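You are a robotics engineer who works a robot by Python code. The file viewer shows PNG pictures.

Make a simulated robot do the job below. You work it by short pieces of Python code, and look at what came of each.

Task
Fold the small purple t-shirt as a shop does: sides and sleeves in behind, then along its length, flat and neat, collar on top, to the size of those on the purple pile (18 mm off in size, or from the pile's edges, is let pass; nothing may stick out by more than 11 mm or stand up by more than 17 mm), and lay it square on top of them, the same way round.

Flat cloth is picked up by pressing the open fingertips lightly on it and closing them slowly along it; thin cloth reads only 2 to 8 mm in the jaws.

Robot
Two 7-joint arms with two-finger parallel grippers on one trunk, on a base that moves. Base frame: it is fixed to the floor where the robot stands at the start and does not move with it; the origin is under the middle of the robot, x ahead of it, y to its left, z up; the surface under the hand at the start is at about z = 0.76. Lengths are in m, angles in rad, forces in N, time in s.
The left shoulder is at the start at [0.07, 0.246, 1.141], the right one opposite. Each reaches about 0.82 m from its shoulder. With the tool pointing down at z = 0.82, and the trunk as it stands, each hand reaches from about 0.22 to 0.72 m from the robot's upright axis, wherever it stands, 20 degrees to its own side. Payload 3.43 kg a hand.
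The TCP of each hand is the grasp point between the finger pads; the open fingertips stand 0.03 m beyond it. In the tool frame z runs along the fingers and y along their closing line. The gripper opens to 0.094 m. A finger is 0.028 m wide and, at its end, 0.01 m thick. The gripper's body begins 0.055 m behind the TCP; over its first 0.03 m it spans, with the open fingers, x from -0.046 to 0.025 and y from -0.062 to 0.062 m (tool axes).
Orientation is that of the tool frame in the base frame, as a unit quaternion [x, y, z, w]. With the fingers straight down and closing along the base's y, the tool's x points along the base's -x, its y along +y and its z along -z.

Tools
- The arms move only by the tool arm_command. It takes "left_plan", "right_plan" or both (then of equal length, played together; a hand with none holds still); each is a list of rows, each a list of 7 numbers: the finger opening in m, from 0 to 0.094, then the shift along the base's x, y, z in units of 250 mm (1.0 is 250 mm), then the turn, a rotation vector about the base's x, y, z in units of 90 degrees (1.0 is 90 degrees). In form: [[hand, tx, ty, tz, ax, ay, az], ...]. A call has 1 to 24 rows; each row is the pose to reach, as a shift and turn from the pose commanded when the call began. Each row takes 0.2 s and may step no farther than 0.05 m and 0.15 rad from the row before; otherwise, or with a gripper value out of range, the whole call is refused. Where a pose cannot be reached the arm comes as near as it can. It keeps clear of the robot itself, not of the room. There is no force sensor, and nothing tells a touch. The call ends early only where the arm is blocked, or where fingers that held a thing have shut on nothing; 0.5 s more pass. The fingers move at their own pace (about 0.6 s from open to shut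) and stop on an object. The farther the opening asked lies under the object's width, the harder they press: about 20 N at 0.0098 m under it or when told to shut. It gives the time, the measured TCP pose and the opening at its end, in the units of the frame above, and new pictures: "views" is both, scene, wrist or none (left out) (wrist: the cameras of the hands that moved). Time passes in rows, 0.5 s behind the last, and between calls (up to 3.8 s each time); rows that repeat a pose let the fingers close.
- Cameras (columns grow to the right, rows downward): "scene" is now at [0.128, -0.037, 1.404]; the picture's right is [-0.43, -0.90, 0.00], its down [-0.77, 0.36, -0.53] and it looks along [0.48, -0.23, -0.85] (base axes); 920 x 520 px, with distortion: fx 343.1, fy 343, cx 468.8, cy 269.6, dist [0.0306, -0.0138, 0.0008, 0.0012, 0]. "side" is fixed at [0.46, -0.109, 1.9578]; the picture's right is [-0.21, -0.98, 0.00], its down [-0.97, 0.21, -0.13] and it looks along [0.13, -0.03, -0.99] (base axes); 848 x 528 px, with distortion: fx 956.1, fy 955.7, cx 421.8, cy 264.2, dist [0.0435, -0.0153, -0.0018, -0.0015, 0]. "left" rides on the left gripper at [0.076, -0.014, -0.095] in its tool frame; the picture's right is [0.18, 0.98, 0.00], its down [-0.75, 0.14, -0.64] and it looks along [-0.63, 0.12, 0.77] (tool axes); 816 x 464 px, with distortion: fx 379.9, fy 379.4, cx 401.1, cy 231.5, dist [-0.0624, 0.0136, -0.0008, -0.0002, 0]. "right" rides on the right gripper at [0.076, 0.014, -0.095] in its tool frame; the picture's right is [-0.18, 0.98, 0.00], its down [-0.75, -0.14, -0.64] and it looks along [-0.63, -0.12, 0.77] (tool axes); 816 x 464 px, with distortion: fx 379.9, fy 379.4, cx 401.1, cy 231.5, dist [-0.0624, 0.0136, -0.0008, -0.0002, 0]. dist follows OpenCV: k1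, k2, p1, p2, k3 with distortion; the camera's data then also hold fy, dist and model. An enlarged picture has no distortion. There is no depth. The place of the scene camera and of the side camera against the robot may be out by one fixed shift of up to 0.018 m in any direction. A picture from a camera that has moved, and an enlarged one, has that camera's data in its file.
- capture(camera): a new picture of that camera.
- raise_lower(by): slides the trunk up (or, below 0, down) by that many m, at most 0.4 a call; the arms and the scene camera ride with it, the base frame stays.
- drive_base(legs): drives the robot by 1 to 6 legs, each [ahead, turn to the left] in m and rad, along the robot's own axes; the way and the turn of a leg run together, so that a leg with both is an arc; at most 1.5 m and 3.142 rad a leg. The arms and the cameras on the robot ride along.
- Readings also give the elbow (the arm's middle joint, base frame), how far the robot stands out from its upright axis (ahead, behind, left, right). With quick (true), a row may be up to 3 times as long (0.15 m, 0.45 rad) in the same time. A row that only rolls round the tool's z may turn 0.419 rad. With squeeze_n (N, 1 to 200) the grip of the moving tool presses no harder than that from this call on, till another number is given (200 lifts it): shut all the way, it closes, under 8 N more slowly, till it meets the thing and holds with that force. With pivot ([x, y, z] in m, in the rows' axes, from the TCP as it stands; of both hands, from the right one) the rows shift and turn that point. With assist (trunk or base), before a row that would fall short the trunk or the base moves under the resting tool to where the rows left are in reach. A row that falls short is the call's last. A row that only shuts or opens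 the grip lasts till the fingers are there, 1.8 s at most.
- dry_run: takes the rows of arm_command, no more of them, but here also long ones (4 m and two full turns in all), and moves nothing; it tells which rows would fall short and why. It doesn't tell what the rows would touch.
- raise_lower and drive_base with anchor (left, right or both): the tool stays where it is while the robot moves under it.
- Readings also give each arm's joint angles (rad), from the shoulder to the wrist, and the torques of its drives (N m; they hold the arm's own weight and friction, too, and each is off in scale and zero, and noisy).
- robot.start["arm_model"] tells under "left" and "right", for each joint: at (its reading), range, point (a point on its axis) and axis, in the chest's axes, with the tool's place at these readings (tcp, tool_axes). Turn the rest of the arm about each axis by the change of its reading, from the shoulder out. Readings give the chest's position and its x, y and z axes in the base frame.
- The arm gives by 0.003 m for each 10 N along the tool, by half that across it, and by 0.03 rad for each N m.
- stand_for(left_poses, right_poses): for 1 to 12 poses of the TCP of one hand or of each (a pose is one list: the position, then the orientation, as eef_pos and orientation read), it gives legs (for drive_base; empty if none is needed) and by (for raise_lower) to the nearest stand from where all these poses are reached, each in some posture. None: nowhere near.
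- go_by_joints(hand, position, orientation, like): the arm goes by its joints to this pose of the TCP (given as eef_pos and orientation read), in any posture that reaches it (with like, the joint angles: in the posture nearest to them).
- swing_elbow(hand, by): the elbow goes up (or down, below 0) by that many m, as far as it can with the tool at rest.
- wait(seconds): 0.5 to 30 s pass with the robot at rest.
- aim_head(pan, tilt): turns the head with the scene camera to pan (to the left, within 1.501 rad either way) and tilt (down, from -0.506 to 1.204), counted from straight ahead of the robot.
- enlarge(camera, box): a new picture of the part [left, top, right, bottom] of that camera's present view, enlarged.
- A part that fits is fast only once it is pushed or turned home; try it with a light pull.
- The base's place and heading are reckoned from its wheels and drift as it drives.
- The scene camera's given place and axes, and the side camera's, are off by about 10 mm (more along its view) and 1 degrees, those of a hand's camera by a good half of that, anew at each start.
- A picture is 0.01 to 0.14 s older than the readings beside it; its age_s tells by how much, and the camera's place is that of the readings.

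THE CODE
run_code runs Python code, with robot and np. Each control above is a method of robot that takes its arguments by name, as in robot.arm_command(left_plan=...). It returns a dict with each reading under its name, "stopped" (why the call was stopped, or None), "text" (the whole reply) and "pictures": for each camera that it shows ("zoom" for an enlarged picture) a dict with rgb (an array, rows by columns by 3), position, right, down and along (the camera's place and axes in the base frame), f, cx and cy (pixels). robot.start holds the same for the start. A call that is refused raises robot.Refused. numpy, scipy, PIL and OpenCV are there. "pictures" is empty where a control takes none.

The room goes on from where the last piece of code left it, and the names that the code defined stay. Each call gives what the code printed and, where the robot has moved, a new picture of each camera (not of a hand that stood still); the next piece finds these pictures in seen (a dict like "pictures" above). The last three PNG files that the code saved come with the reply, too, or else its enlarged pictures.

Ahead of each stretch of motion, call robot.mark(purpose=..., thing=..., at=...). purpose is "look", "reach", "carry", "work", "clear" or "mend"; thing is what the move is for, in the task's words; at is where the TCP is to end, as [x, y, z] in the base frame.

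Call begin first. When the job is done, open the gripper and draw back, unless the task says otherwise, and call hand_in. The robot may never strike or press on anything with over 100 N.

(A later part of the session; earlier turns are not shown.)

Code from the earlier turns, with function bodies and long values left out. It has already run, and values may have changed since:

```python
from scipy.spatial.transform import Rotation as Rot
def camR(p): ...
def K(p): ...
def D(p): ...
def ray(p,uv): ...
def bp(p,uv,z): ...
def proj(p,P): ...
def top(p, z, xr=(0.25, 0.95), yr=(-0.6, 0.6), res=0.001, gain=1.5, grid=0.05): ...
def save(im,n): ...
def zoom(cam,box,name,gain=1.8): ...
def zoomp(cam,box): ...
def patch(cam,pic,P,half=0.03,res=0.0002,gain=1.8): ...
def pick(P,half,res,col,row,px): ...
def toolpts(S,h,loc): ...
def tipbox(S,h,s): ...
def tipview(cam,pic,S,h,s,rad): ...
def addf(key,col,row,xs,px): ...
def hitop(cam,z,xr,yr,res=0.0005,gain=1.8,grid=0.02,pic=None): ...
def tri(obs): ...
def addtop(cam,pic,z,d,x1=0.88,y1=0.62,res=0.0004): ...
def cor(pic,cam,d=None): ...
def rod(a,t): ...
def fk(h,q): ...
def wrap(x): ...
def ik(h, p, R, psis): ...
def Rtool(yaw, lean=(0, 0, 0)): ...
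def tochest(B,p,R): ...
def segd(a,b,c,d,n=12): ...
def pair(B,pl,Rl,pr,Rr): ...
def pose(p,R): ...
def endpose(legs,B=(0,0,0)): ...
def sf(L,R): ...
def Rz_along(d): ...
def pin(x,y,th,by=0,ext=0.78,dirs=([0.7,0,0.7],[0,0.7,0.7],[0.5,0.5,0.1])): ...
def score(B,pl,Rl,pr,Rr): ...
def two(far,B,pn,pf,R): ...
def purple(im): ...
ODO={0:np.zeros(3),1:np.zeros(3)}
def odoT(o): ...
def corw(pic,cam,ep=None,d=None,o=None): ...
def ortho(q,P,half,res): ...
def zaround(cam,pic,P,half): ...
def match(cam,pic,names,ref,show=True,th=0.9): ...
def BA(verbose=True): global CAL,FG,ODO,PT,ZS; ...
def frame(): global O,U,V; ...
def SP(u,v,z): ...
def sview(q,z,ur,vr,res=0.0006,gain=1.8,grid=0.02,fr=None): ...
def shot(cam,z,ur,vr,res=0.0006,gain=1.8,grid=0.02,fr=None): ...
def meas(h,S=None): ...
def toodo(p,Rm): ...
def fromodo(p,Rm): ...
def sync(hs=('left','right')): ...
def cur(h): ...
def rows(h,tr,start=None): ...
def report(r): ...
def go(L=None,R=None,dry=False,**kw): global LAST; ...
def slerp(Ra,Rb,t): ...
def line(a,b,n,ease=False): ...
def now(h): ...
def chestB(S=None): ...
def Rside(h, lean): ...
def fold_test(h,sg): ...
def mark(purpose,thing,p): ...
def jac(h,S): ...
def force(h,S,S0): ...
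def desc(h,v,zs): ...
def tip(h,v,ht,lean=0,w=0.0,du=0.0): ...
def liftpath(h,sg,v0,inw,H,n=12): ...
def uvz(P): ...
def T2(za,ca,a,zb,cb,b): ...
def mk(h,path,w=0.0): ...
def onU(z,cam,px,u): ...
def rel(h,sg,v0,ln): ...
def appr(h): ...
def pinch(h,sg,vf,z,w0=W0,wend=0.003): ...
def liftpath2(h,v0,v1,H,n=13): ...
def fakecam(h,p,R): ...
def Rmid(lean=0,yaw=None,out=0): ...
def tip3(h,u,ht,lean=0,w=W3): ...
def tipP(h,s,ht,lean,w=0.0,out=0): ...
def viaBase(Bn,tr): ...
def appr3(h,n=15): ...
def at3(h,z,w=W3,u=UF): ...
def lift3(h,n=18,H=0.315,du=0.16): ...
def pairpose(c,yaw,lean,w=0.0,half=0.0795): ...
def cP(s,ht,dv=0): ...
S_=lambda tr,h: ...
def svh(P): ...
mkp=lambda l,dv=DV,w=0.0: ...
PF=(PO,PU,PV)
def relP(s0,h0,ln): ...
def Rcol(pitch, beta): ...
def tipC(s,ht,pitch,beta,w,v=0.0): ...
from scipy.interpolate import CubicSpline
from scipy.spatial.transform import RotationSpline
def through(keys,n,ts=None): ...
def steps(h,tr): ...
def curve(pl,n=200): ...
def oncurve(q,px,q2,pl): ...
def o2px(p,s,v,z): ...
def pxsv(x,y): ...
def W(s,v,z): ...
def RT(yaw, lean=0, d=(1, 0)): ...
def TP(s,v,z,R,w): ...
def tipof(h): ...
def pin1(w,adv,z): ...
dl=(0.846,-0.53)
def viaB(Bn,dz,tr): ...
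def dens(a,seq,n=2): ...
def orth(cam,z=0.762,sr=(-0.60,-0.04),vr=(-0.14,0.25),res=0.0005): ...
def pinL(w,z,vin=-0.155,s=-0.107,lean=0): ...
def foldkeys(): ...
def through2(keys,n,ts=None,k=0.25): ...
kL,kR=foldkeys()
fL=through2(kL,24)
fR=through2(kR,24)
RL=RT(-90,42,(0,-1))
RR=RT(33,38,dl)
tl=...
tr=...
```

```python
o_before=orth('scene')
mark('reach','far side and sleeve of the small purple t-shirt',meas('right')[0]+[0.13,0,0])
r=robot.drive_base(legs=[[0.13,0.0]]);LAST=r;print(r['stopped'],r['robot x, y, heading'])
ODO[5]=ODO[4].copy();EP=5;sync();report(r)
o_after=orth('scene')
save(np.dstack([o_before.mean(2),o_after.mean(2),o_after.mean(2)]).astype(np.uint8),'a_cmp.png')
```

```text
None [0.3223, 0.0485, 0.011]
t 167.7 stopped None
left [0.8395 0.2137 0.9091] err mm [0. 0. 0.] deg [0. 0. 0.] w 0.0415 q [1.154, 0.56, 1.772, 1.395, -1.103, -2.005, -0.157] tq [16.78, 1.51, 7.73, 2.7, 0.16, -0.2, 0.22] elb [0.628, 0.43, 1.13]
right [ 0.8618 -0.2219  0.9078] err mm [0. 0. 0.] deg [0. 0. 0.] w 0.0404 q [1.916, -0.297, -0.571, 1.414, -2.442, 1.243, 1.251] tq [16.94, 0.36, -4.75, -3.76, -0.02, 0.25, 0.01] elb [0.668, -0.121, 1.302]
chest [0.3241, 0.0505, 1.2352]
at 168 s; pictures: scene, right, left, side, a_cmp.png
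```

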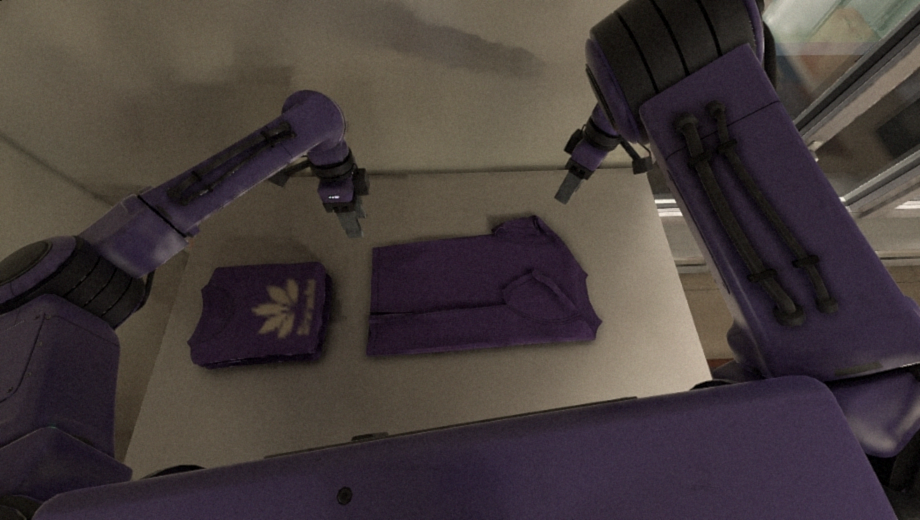

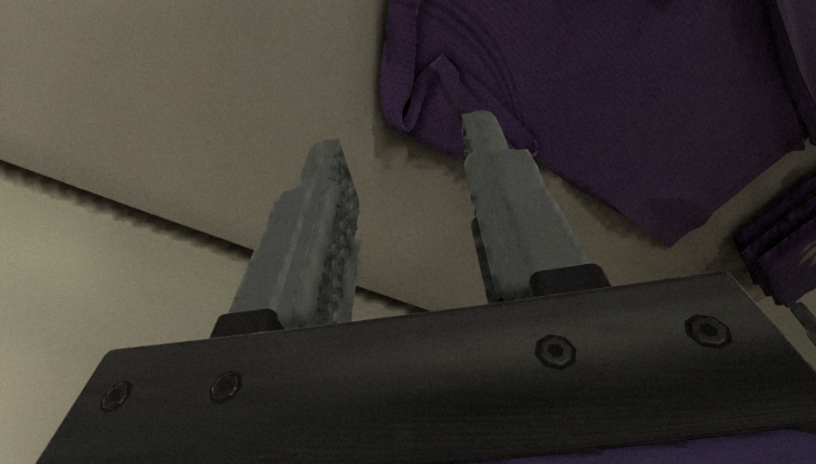

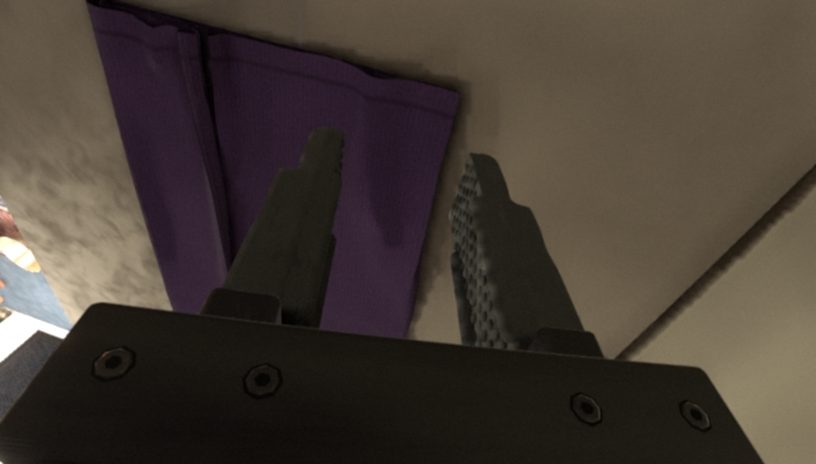

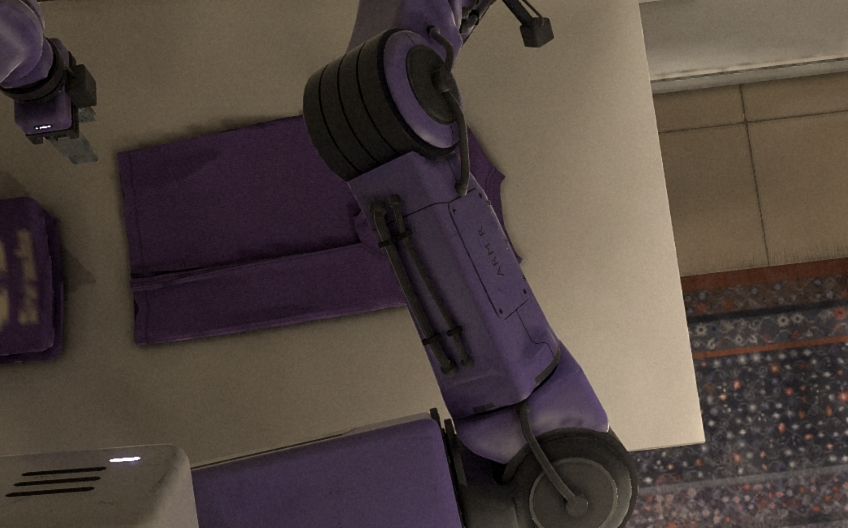

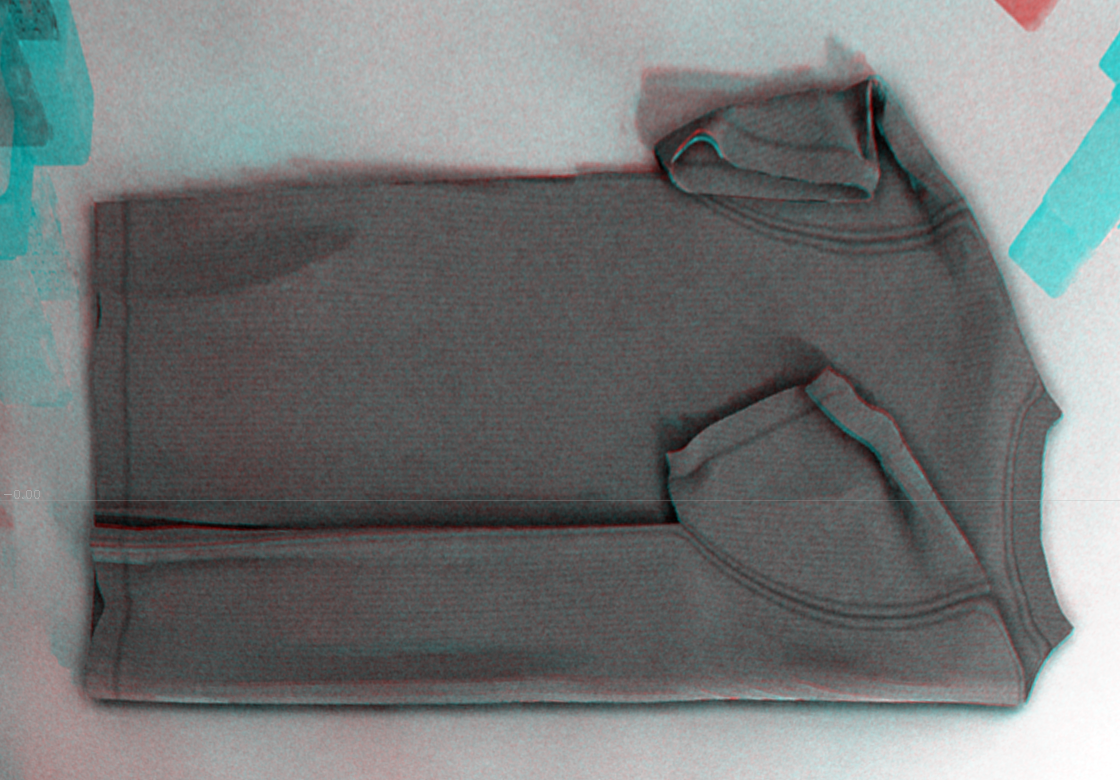

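```python
ims=[]
for z in(0.764,0.776):
    ims.append(np.hstack([shot(c,z,(-0.52,-0.39),(0.115,0.22),0.00022,3.0,0.02,PF) for c in('scene','right')]))
save(np.vstack(ims),'a_o.png')
_=zoom('right',[370,20,520,165],'a_r.png',3.0)
save(np.hstack([shot(c,0.762,(-0.18,-0.07),(0.06,0.18),0.00022,3.0,0.02,PF) for c in('scene','left')]),'a_l.png')
print(svh(corw(seen['right'],'right')['position']),svh(corw(seen['scene'],'scene')['position']))
```

```text
[[-0.5832  0.1435  0.1712]] [[-0.2707 -0.2374  0.6484]]
at 168 s; pictures: a_o.png, a_r.png, a_l.png
```

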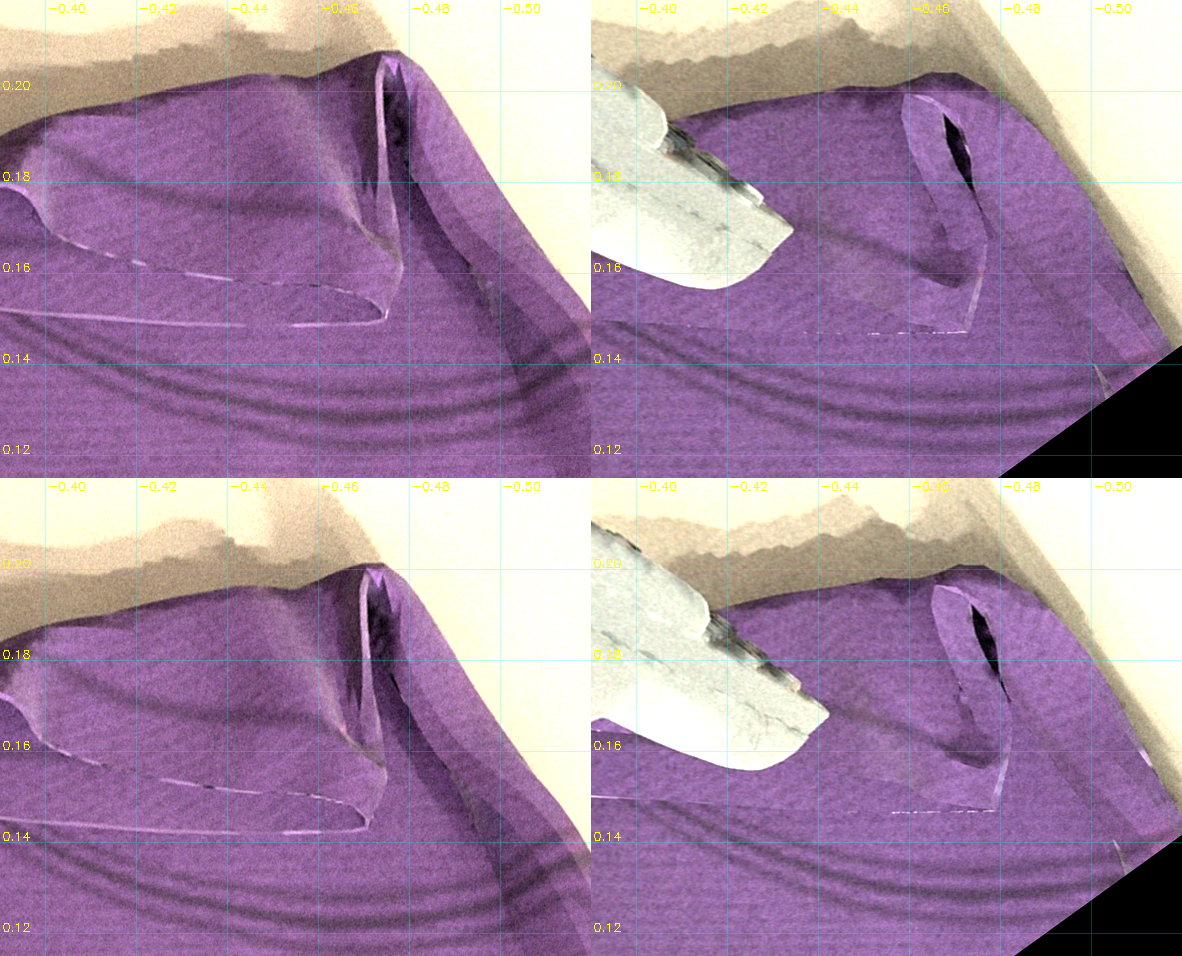

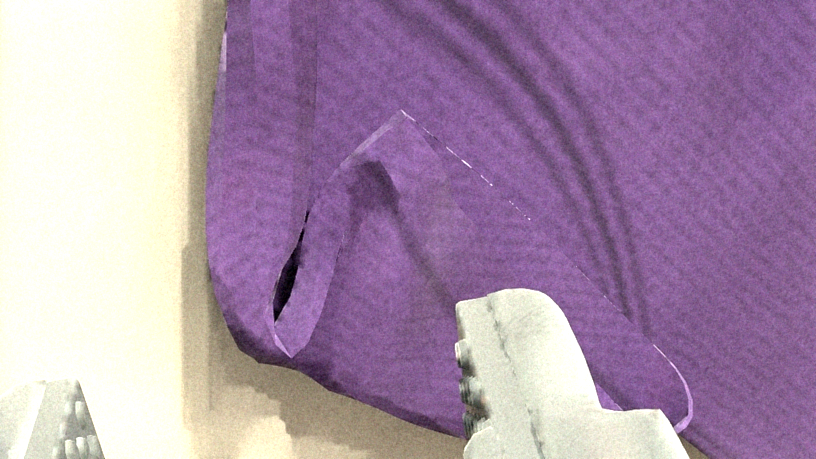

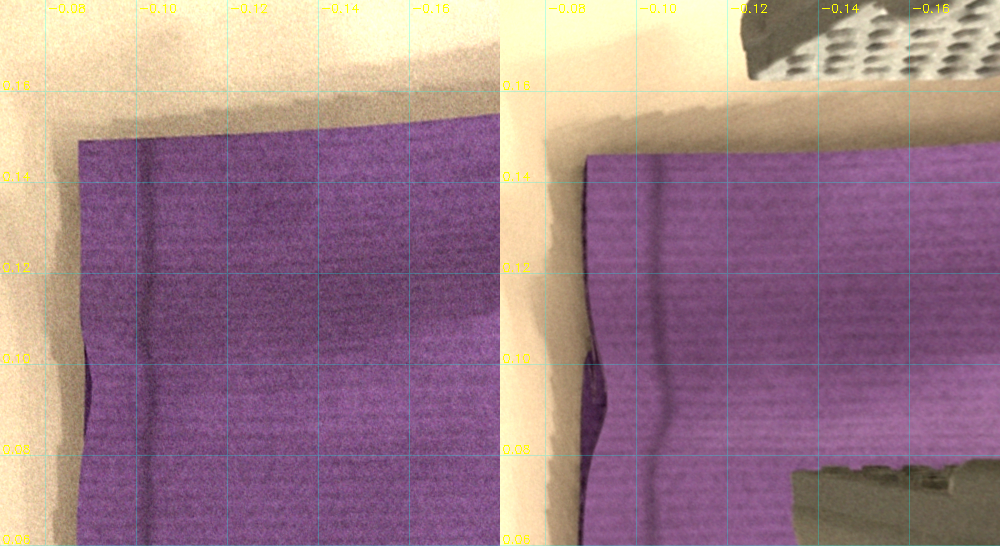

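```python
HOV=LAST
def pL(w,z,c): return TP(-0.107,c,z,RT(-90,2,(0,-1)),w)
def pR(w,z,c): return TP(-0.451,c,z,RT(90),w)
tl=through([now('left'),TP(-0.105,0.132,0.82,RT(-90,4,(0,-1)),0.039),pL(0.038,0.772,0.131)],8,[0,0.5,1])+[pL(0.038,0.764,0.131),pL(0.038,0.760,0.131)]
tr=through([now('right'),TP(-0.475,0.168,0.83,RT(72,5,dl),0.038),pR(0.036,0.782,0.1615)],8,[0,0.55,1])+[pR(0.036,0.772,0.1615),pR(0.036,0.7665,0.1615)]
print(steps('left',tl),steps('right',tr))
kR=[pR(0,0.7665,0.1615),TP(-0.451,0.16,0.81,RT(90,4,(-1,0)),0),TP(-0.452,0.128,0.865,RT(86,11,(-1,0)),0),TP(-0.452,0.082,0.888,RT(80,15,(-1,0)),0),TP(-0.452,0.035,0.866,RT(72,13,(-1,0)),0),TP(-0.452,-0.008,0.824,RT(64,7,(-1,0)),0),TP(-0.452,-0.04,0.788,RT(58),0)]
kL=[pL(0,0.76,0.129),TP(-0.107,0.121,0.774,RT(-90),0),TP(-0.107,0.104,0.791,RT(-90,2,(0,1)),0),TP(-0.107,0.086,0.802,RT(-90,8,(0,1)),0),TP(-0.107,0.068,0.799,RT(-90,20,(0,1)),0),TP(-0.107,0.051,0.79,RT(-90,33,(0,1)),0),TP(-0.107,0.037,0.781,RT(-90,42,(0,1)),0)]
go(L=tl+through2(kL,12),R=tr+through2(kR,12),dry=True)
```

```text
(np.float64(0.018), np.float64(0.043)) (np.float64(0.018), np.float64(0.115))
dry: right hand would fall short: row 14, 15, 16, 17, 18, 19, 20 (row 14: the arm would meet the robot's body; short by 0.033 m and 0.07 rad; another posture of the arm reaches the last pose; with assist the robot looks for a place from which the rows are in reach)
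at 168 s; pictures: scene, side
```

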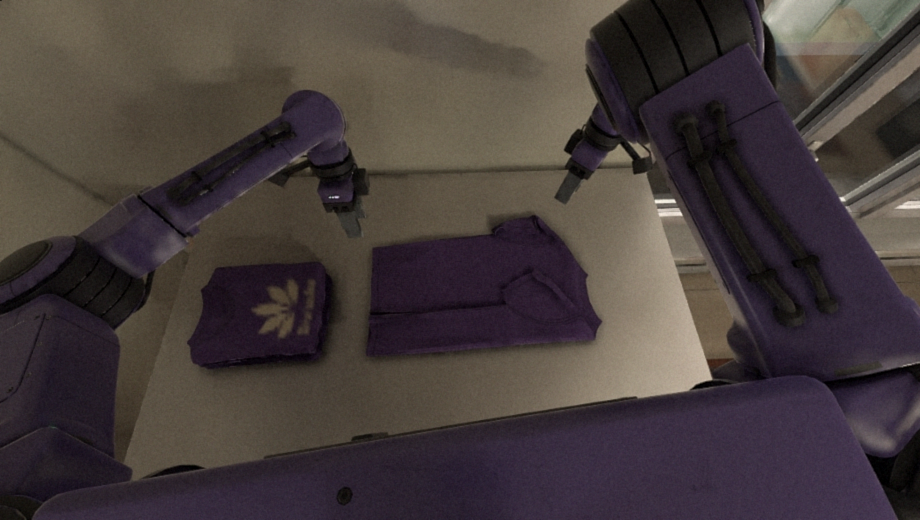

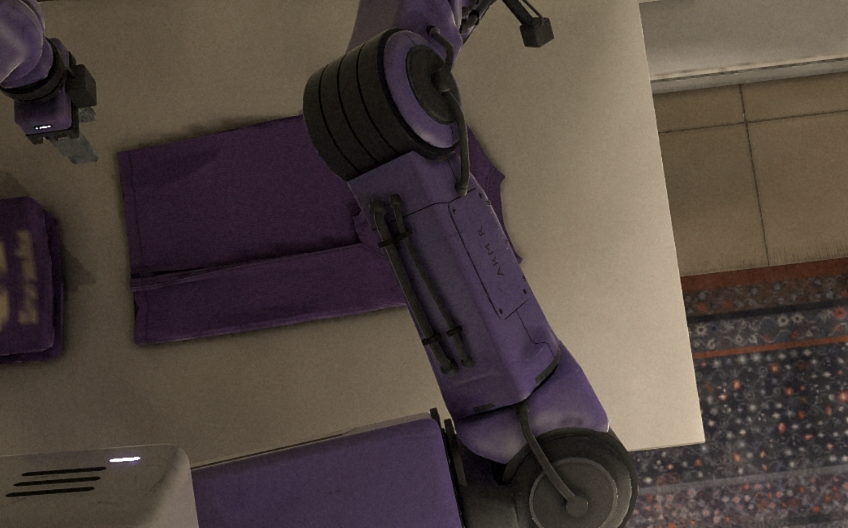

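```python
for ln,dd,yw in[(0,(1,0),(86,80,72,64,58)),(12,(1,0),(86,80,72,64,58)),(15,(0,-1),(86,80,72,64,58)),(20,(0.7,-0.7),(86,80,72,64,58))]:
    kR=[pR(0,0.7665,0.1615),TP(-0.451,0.16,0.81,RT(90,ln*0.3,dd),0),TP(-0.452,0.128,0.865,RT(yw[0],ln*0.7,dd),0),TP(-0.452,0.082,0.888,RT(yw[1],ln,dd),0),TP(-0.452,0.035,0.866,RT(yw[2],ln,dd),0),TP(-0.452,-0.008,0.824,RT(yw[3],ln*0.8,dd),0),TP(-0.452,-0.04,0.788,RT(yw[4],ln*0.5,dd),0)]
    print(ln,dd);go(R=tr+through2(kR,14),dry=True)
```

```text
0 (1, 0)
dry: every row is in reach
12 (1, 0)
dry: every row is in reach
15 (0, -1)
dry: every row is in reach
20 (0.7, -0.7)
dry: every row is in reach
at 168 s; pictures: scene, side
```

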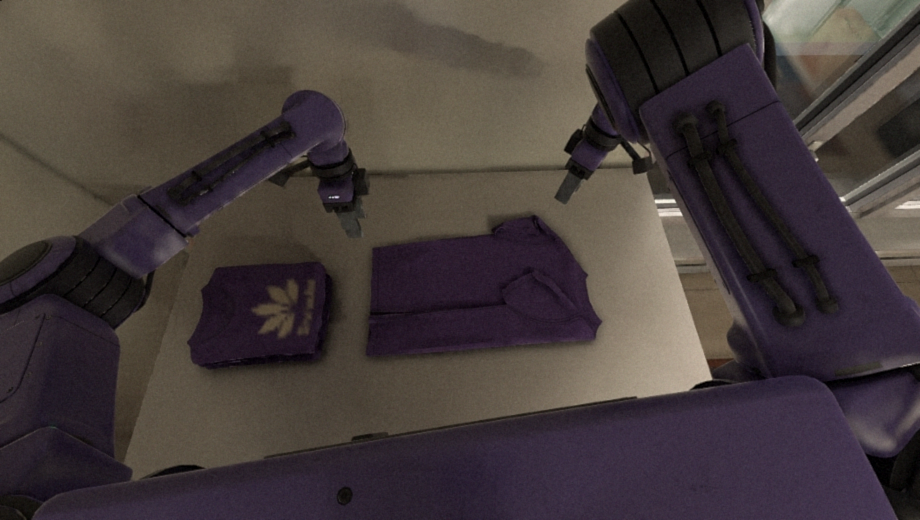

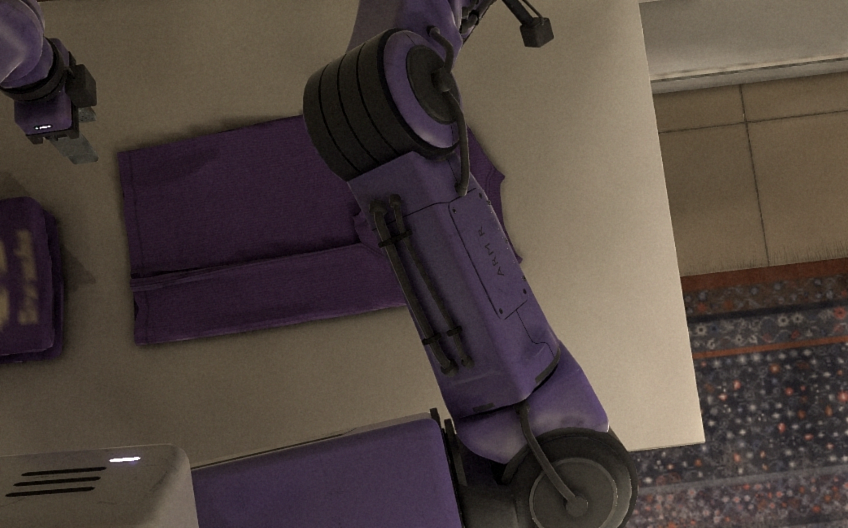

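```python
cl=[pL(w,0.760,0.131-(0.038-w)*0.06) for w in(0.038,0.031,0.025,0.019,0.013)]+[pL(0,0.760,0.129)]*3
cr=[pR(w,0.7665,0.1615) for w in(0.036,0.030,0.024,0.018,0.013)]+[pR(0,0.7665,0.1615)]*3
mark('reach','far side and sleeve of the small purple t-shirt',cr[-1][1])
r=go(L=tl+cl,R=tr+cr);print(force('left',r,HOV),force('right',r,HOV))
_=zoom('left',[250,40,560,260],'a_l.png',3.0)
_=zoom('right',[250,20,560,260],'a_r.png',3.0)
```

```text
t 196.4 stopped None
left [0.8276 0.1936 0.7932] err mm [-1.1 -0.7  3.6] deg [0.  0.  0.2] w 0.0042 q [0.955, 0.511, 1.721, 1.354, -1.571, -1.587, -0.3] tq [12.33, 1.93, 5.07, 2.94, -0.02, -0.02, 0.25] elb [0.607, 0.417, 1.079]
right [ 0.8412 -0.1513  0.7968] err mm [-0.9 -0.4  0.7] deg [ 0.3 -0.2  0.1] w 0.003 q [1.789, -0.374, -0.304, 1.415, -2.463, 0.609, 1.018] tq [15.8, 1.57, -3.4, -3.27, -0.06, -0.01, 0.02] elb [0.667, -0.094, 1.261]
chest [0.3216, 0.0506, 1.2348]
[ 7.1 -1.4  2.7] [ 0.3 -0.1  2.8]
at 196 s; pictures: scene, right, left, side, a_l.png, a_r.png
```

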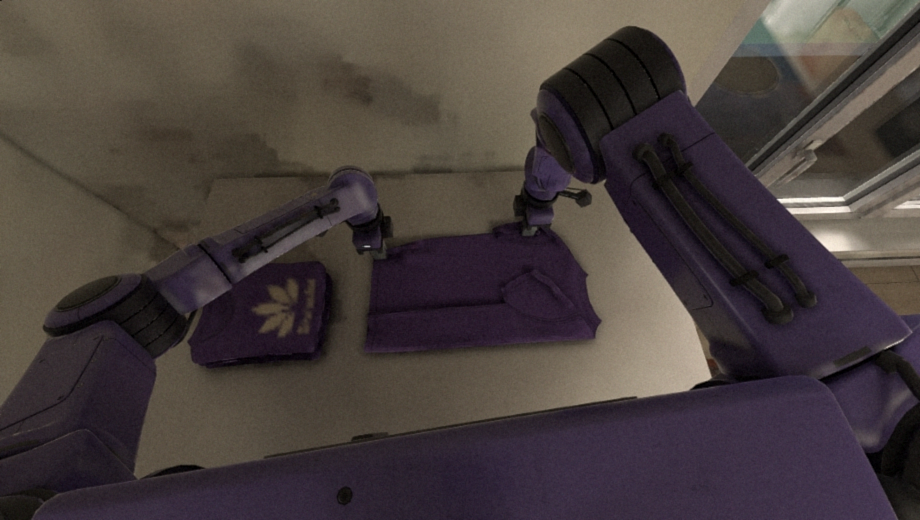

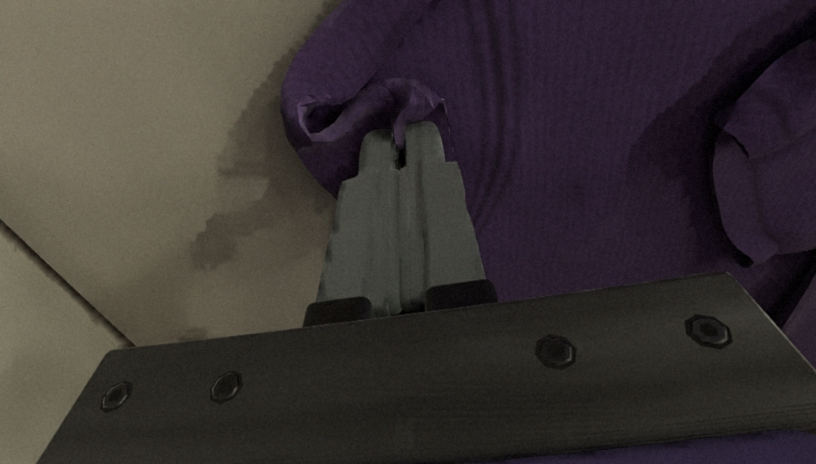

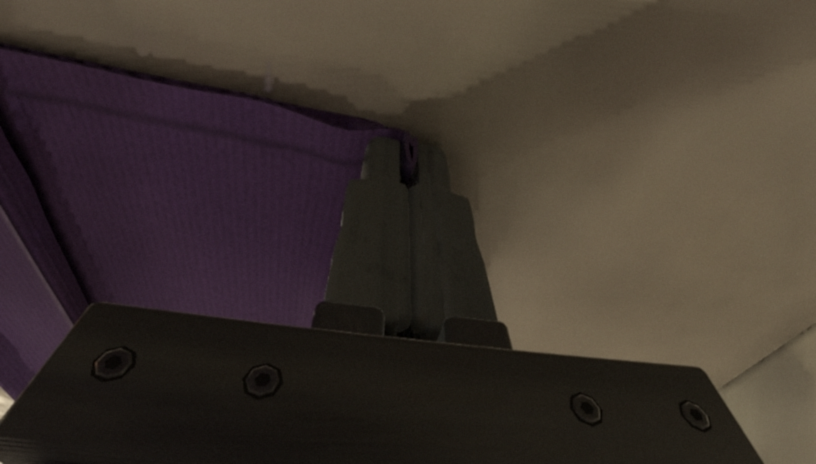

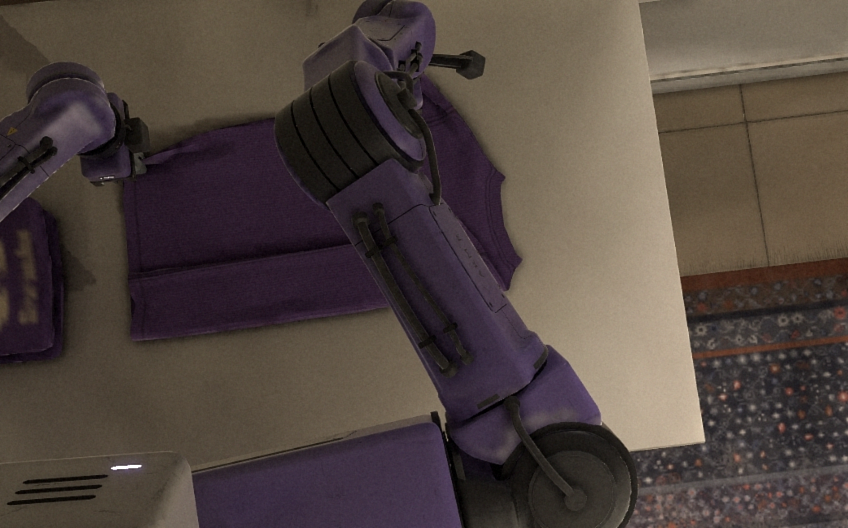

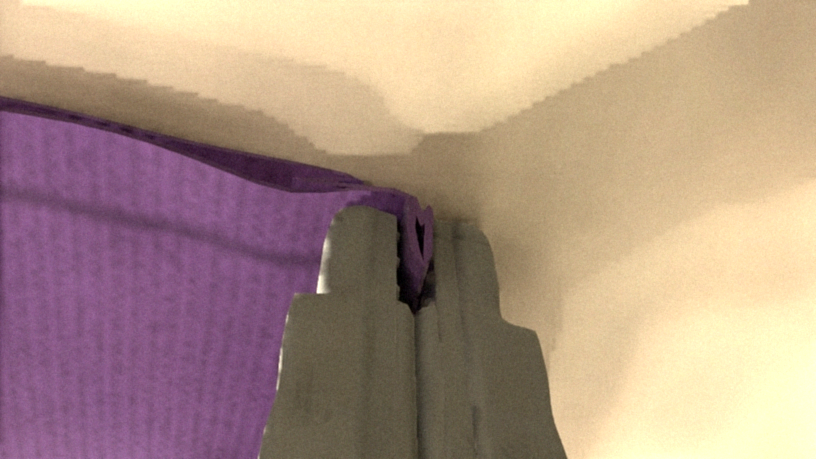

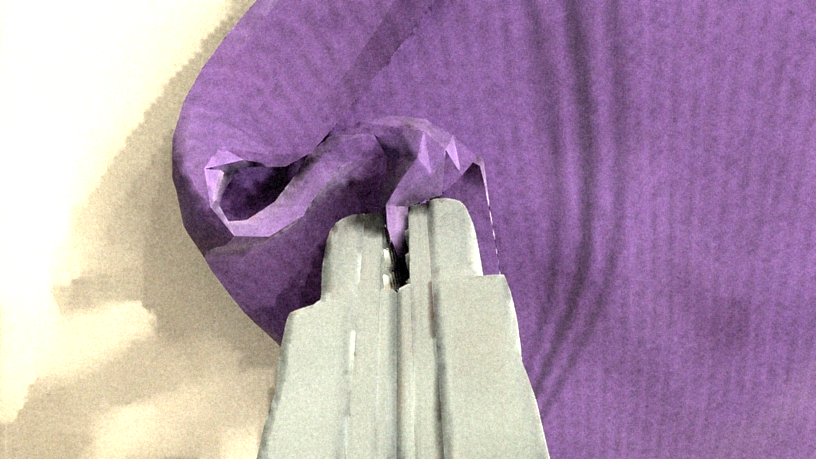

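```python
print(r['text'][:600])
save(shot('scene',0.766,(-0.62,-0.02),(-0.16,0.24),0.0005,2.2,0.02,PF),'a_scene.png')
```

```text
time_s: 196.4
left_eef_pos: [0.8293, 0.1931, 0.7932]
left_orientation: [0.724, 0.69, -0.012, -0.013]
left_width: 0.0042
left_joint angles: [0.955, 0.511, 1.721, 1.354, -1.571, -1.587, -0.3]
left_joint torques: [12.33, 1.93, 5.07, 2.94, -0.02, -0.02, 0.25]
left_elbow: [0.607, 0.417, 1.079]
right_eef_pos: [0.843, -0.1518, 0.7968]
right_orientation: [-0.689, 0.725, 0.001, 0.003]
right_width: 0.003
right_joint angles: [1.789, -0.374, -0.304, 1.415, -2.463, 0.609, 1.018]
right_joint torques: [15.8, 1.57, -3.4, -3.27, -0.06, -0.01, 0.02]
right_elbow: [0.667, -0.094, 1.261]
left joints allow a turn a
at 196 s; pictures: a_scene.png
```

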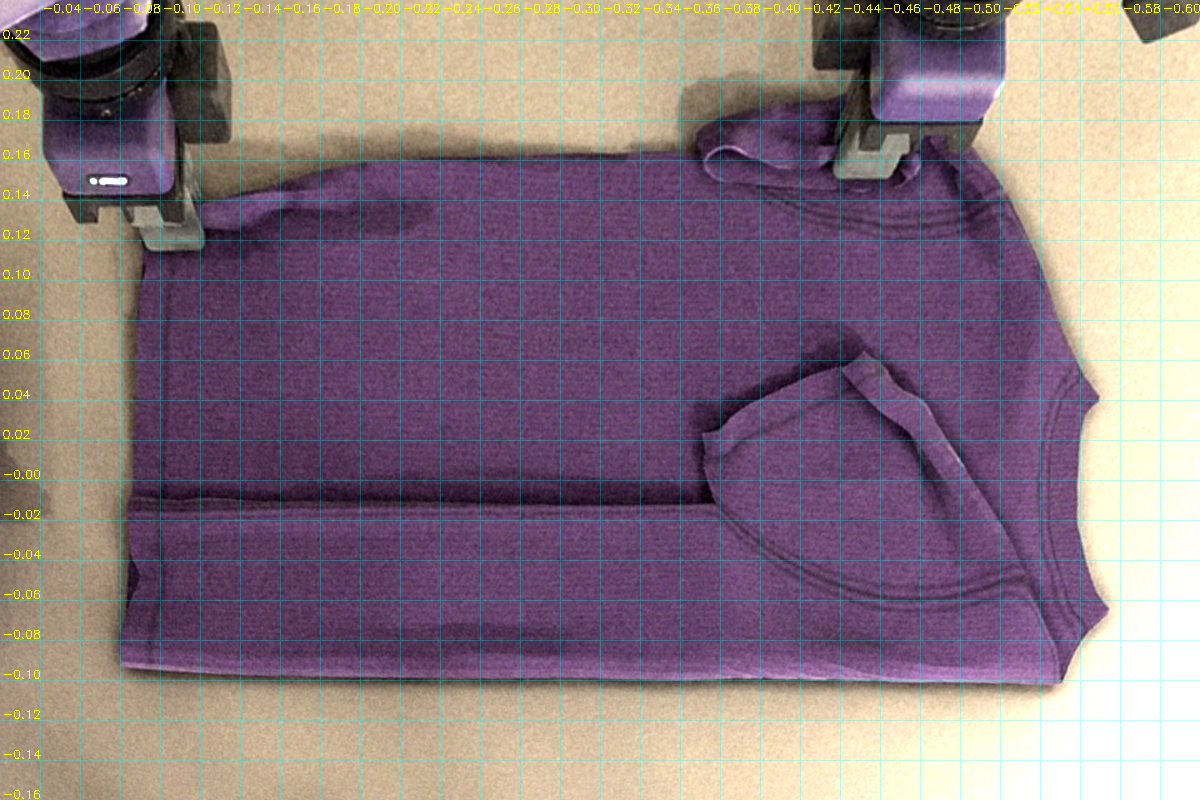

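```python
kR=[now('right'),TP(-0.451,0.161,0.812,RT(90),0),TP(-0.452,0.13,0.865,RT(86),0),TP(-0.452,0.085,0.888,RT(80),0),TP(-0.452,0.038,0.866,RT(72),0),TP(-0.452,-0.004,0.824,RT(64),0),TP(-0.452,-0.034,0.792,RT(59),0)]
kL=[now('left'),TP(-0.107,0.125,0.772,RT(-90),0),TP(-0.107,0.111,0.787,RT(-90,2,(0,1)),0),TP(-0.107,0.094,0.797,RT(-90,8,(0,1)),0),TP(-0.107,0.078,0.797,RT(-90,19,(0,1)),0),TP(-0.107,0.064,0.791,RT(-90,31,(0,1)),0),TP(-0.107,0.053,0.783,RT(-90,40,(0,1)),0)]
fL=through2(kL,20);fR=through2(kR,20)
print(steps('left',fL),steps('right',fR));d=go(L=fL,R=fR,dry=True)
if 'every row' in d['text']:
    mark('work','far side and sleeve of the small purple t-shirt',fR[-1][1])
    r=go(L=fL,R=fR)
    save(shot('scene',0.766,(-0.62,-0.02),(-0.16,0.2),0.0005,2.2,0.02,PF),'a_scene.png')
```

```text
(np.float64(0.008), np.float64(0.071)) (np.float64(0.02), np.float64(0.049))
dry: every row is in reach
t 200.9 stopped None
left [0.7314 0.1992 0.8071] err mm [-1.4 -0.2  1.4] deg [-0.  -0.   0.2] w 0.0041 q [0.674, 0.876, 1.559, 2.07, -2.794, -1.361, 0.358] tq [8.27, 3.25, 5.26, 5.6, -0.68, -0.26, 0.22] elb [0.515, 0.503, 1.068]
right [ 0.6466 -0.1419  0.822 ] err mm [-0.2 -0.3  0.4] deg [ 0.1 -0.1  0. ] w 0.003 q [2.053, 0.01, 0.155, 2.189, -2.26, -0.225, 1.48] tq [11.6, 0.31, 0.83, 0.23, -0.02, -0.03, 0.01] elb [0.666, -0.189, 1.339]
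chest [0.3223, 0.0509, 1.2357]
at 201 s; pictures: scene, right, left, side, a_scene.png
```

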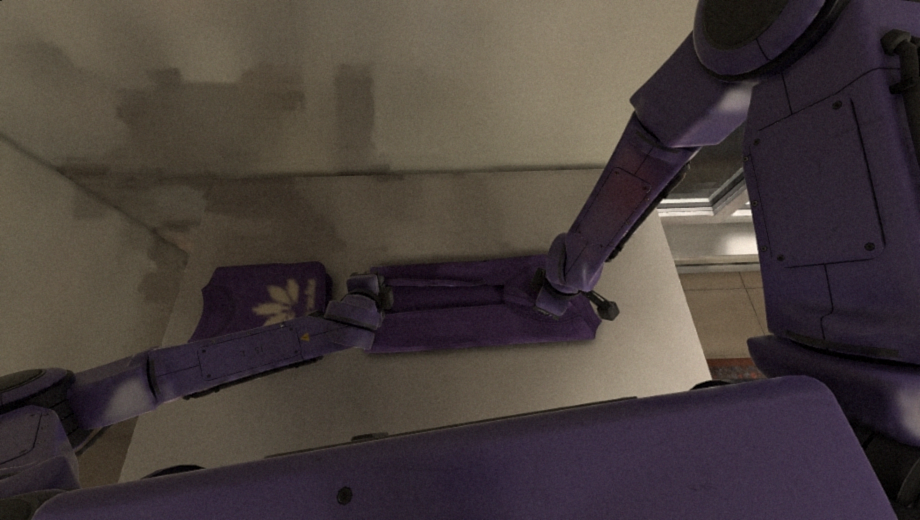

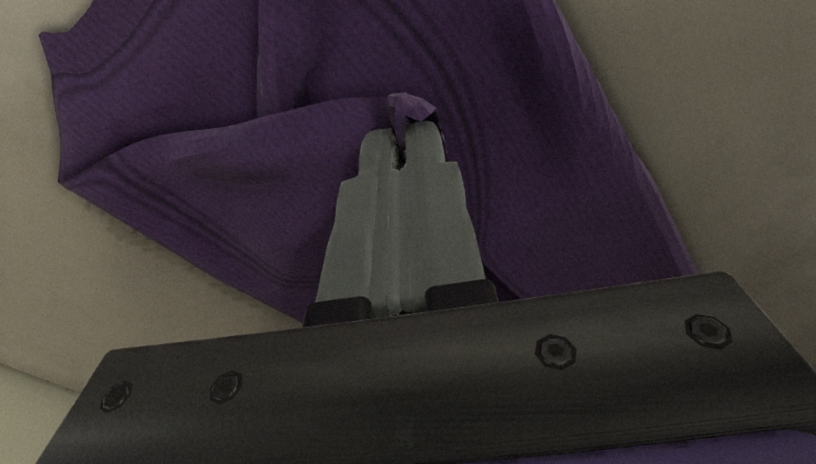

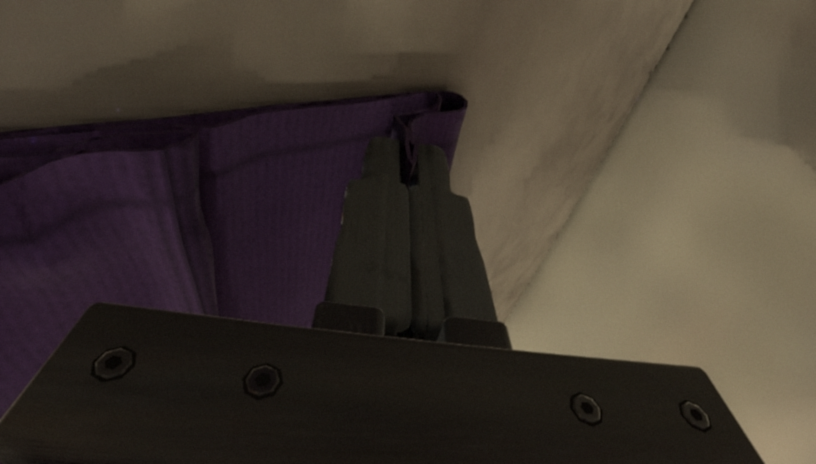

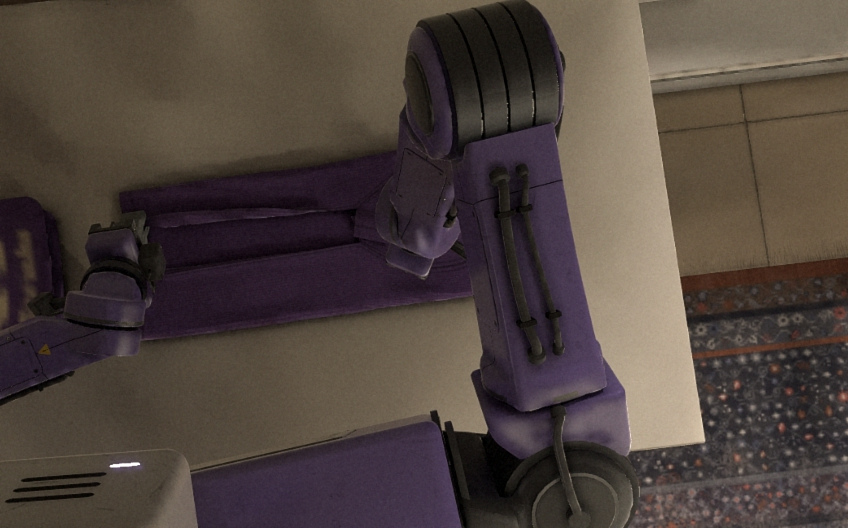

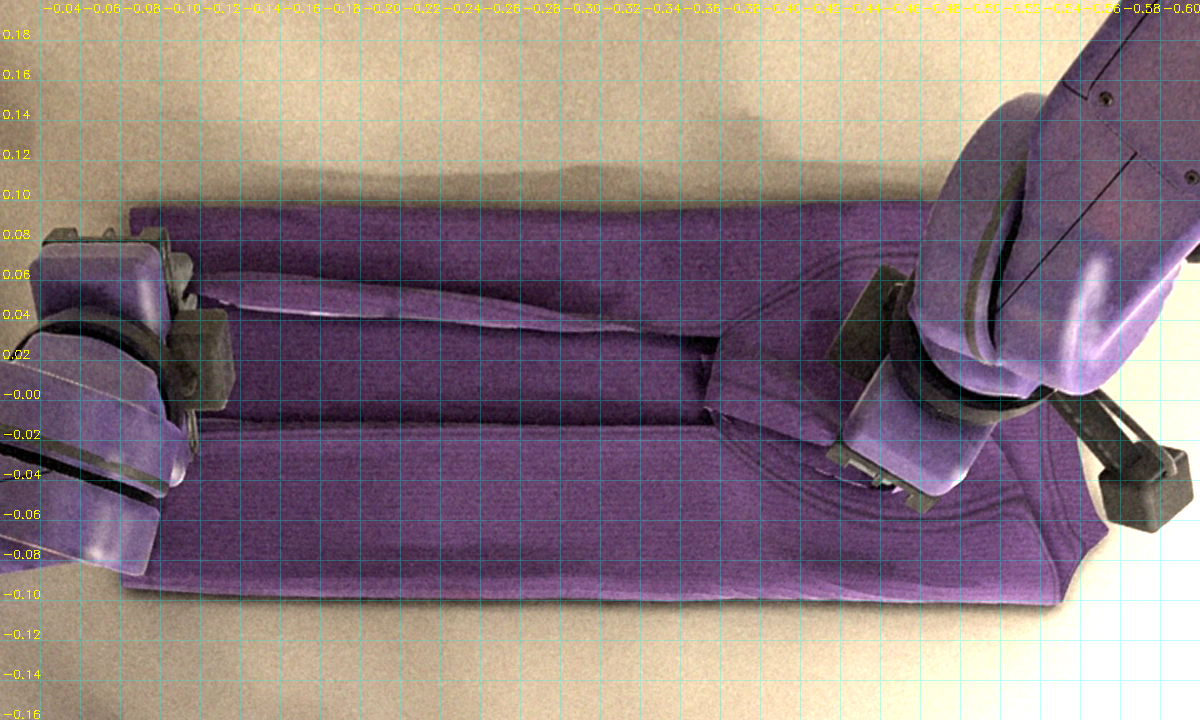

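```python
save(shot('right',0.766,(-0.60,-0.36),(-0.13,0.14),0.0003,2.8,0.02,PF),'a_r.png')
save(shot('side',0.766,(-0.50,-0.04),(-0.13,0.14),0.0004,2.6,0.02,PF),'a_side.png')
_=zoom('left',[340,60,500,170],'a_l.png',3.2)
```

```text
at 201 s; pictures: a_r.png, a_side.png, a_l.png
```

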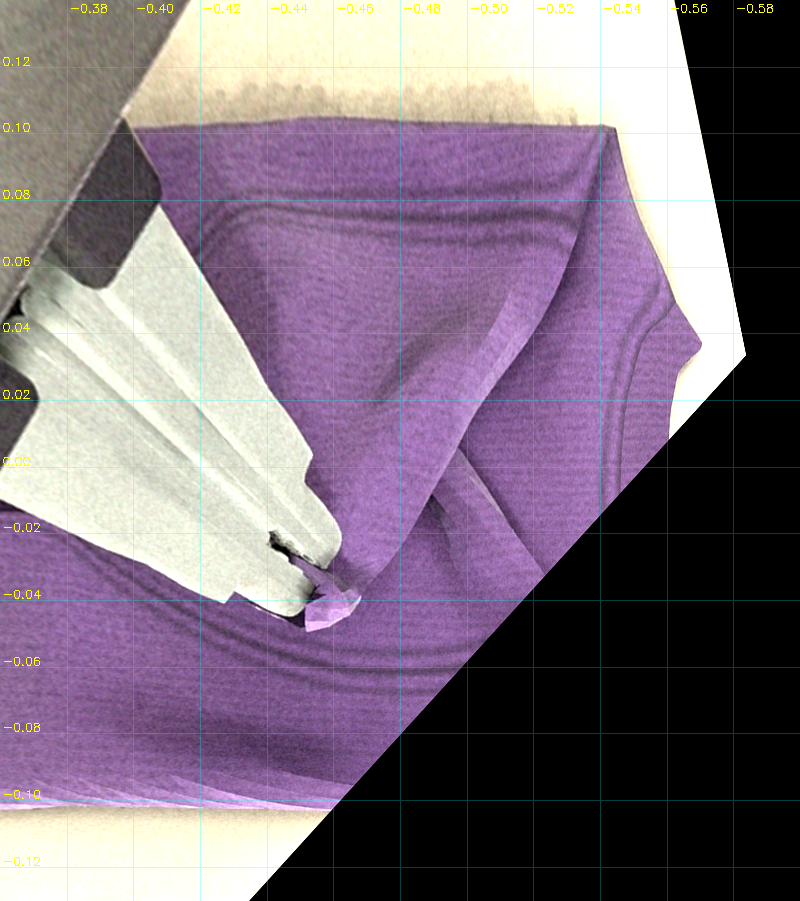

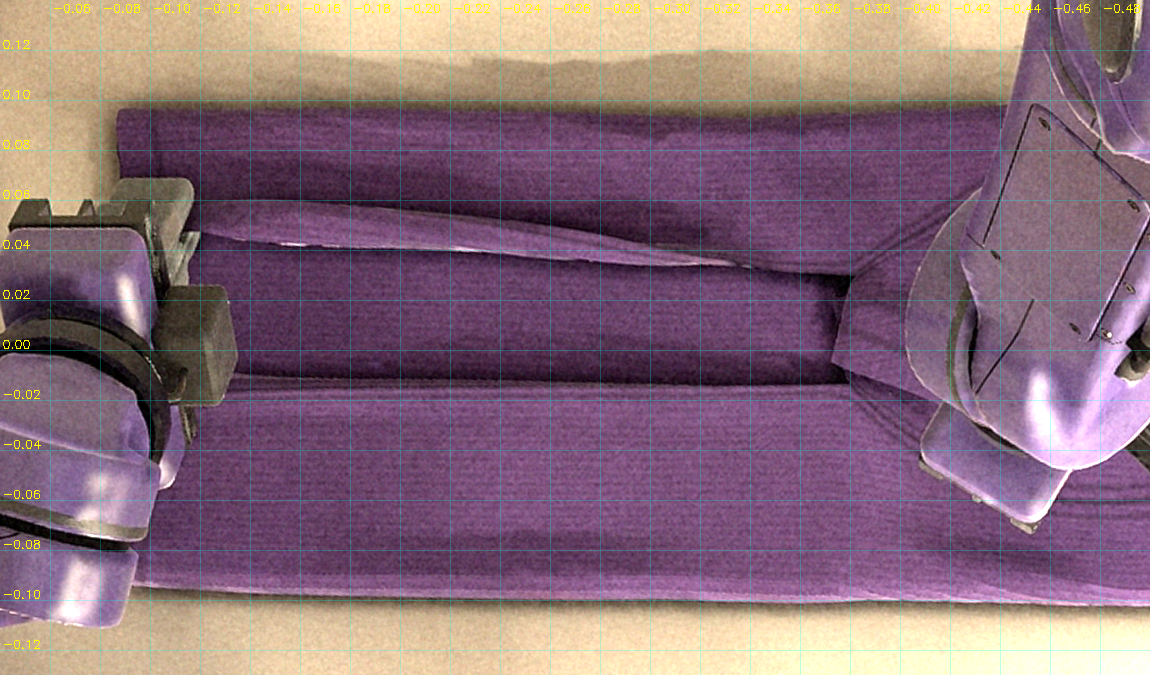

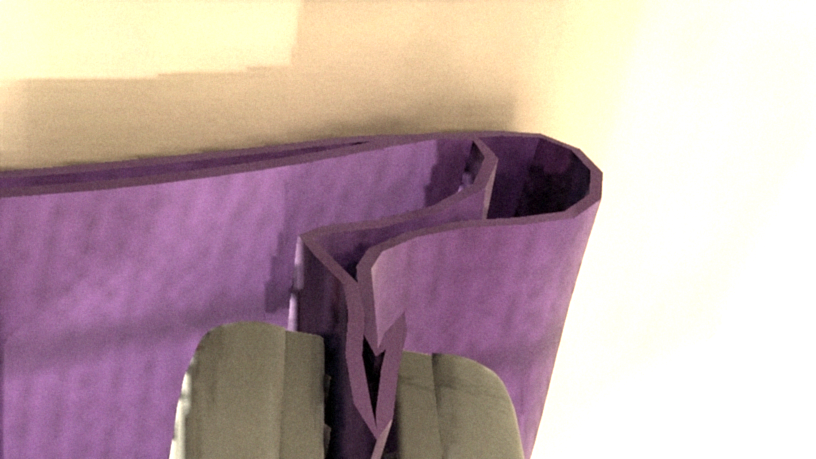

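```python
fR=through2([now('right'),TP(-0.454,-0.053,0.792,RT(58),0),TP(-0.456,-0.067,0.782,RT(58),0)],5,[0,0.55,1])
fL=through2([now('left'),TP(-0.107,0.046,0.781,RT(-90,41,(0,1)),0),TP(-0.107,0.041,0.777,RT(-90,42,(0,1)),0)],5,[0,0.55,1])
d=go(L=fL,R=fR,dry=True)
if 'every row' in d['text']:
    mark('work','far side and sleeve of the small purple t-shirt',fR[-1][1])
    r=go(L=fL,R=fR)
    save(shot('right',0.766,(-0.60,-0.36),(-0.13,0.14),0.0003,2.8,0.02,PF),'a_r.png')
    save(shot('side',0.766,(-0.50,-0.04),(-0.13,0.14),0.0004,2.6,0.02,PF),'a_side.png')
```

```text
dry: every row is in reach
t 202.7 stopped None
left [0.7187 0.2001 0.7998] err mm [-1.3  0.   0.8] deg [-0.2  0.2  0.1] w 0.0041 q [0.75, 0.878, 1.419, 2.079, -2.861, -1.372, 0.48] tq [9.03, 3.02, 5.27, 5.46, -0.6, -0.36, 0.18] elb [0.524, 0.504, 1.075]
right [ 0.6135 -0.1444  0.8123] err mm [-0.2 -0.5  0.7] deg [ 0.1 -0.1  0.1] w 0.003 q [1.984, 0.133, 0.197, 2.257, -2.302, -0.407, 1.55] tq [10.79, 0.75, 1.65, 1.21, 0.04, -0.04, -0.02] elb [0.671, -0.223, 1.319]
chest [0.3222, 0.0508, 1.2349]
at 203 s; pictures: scene, right, left, side, a_r.png, a_side.png
```

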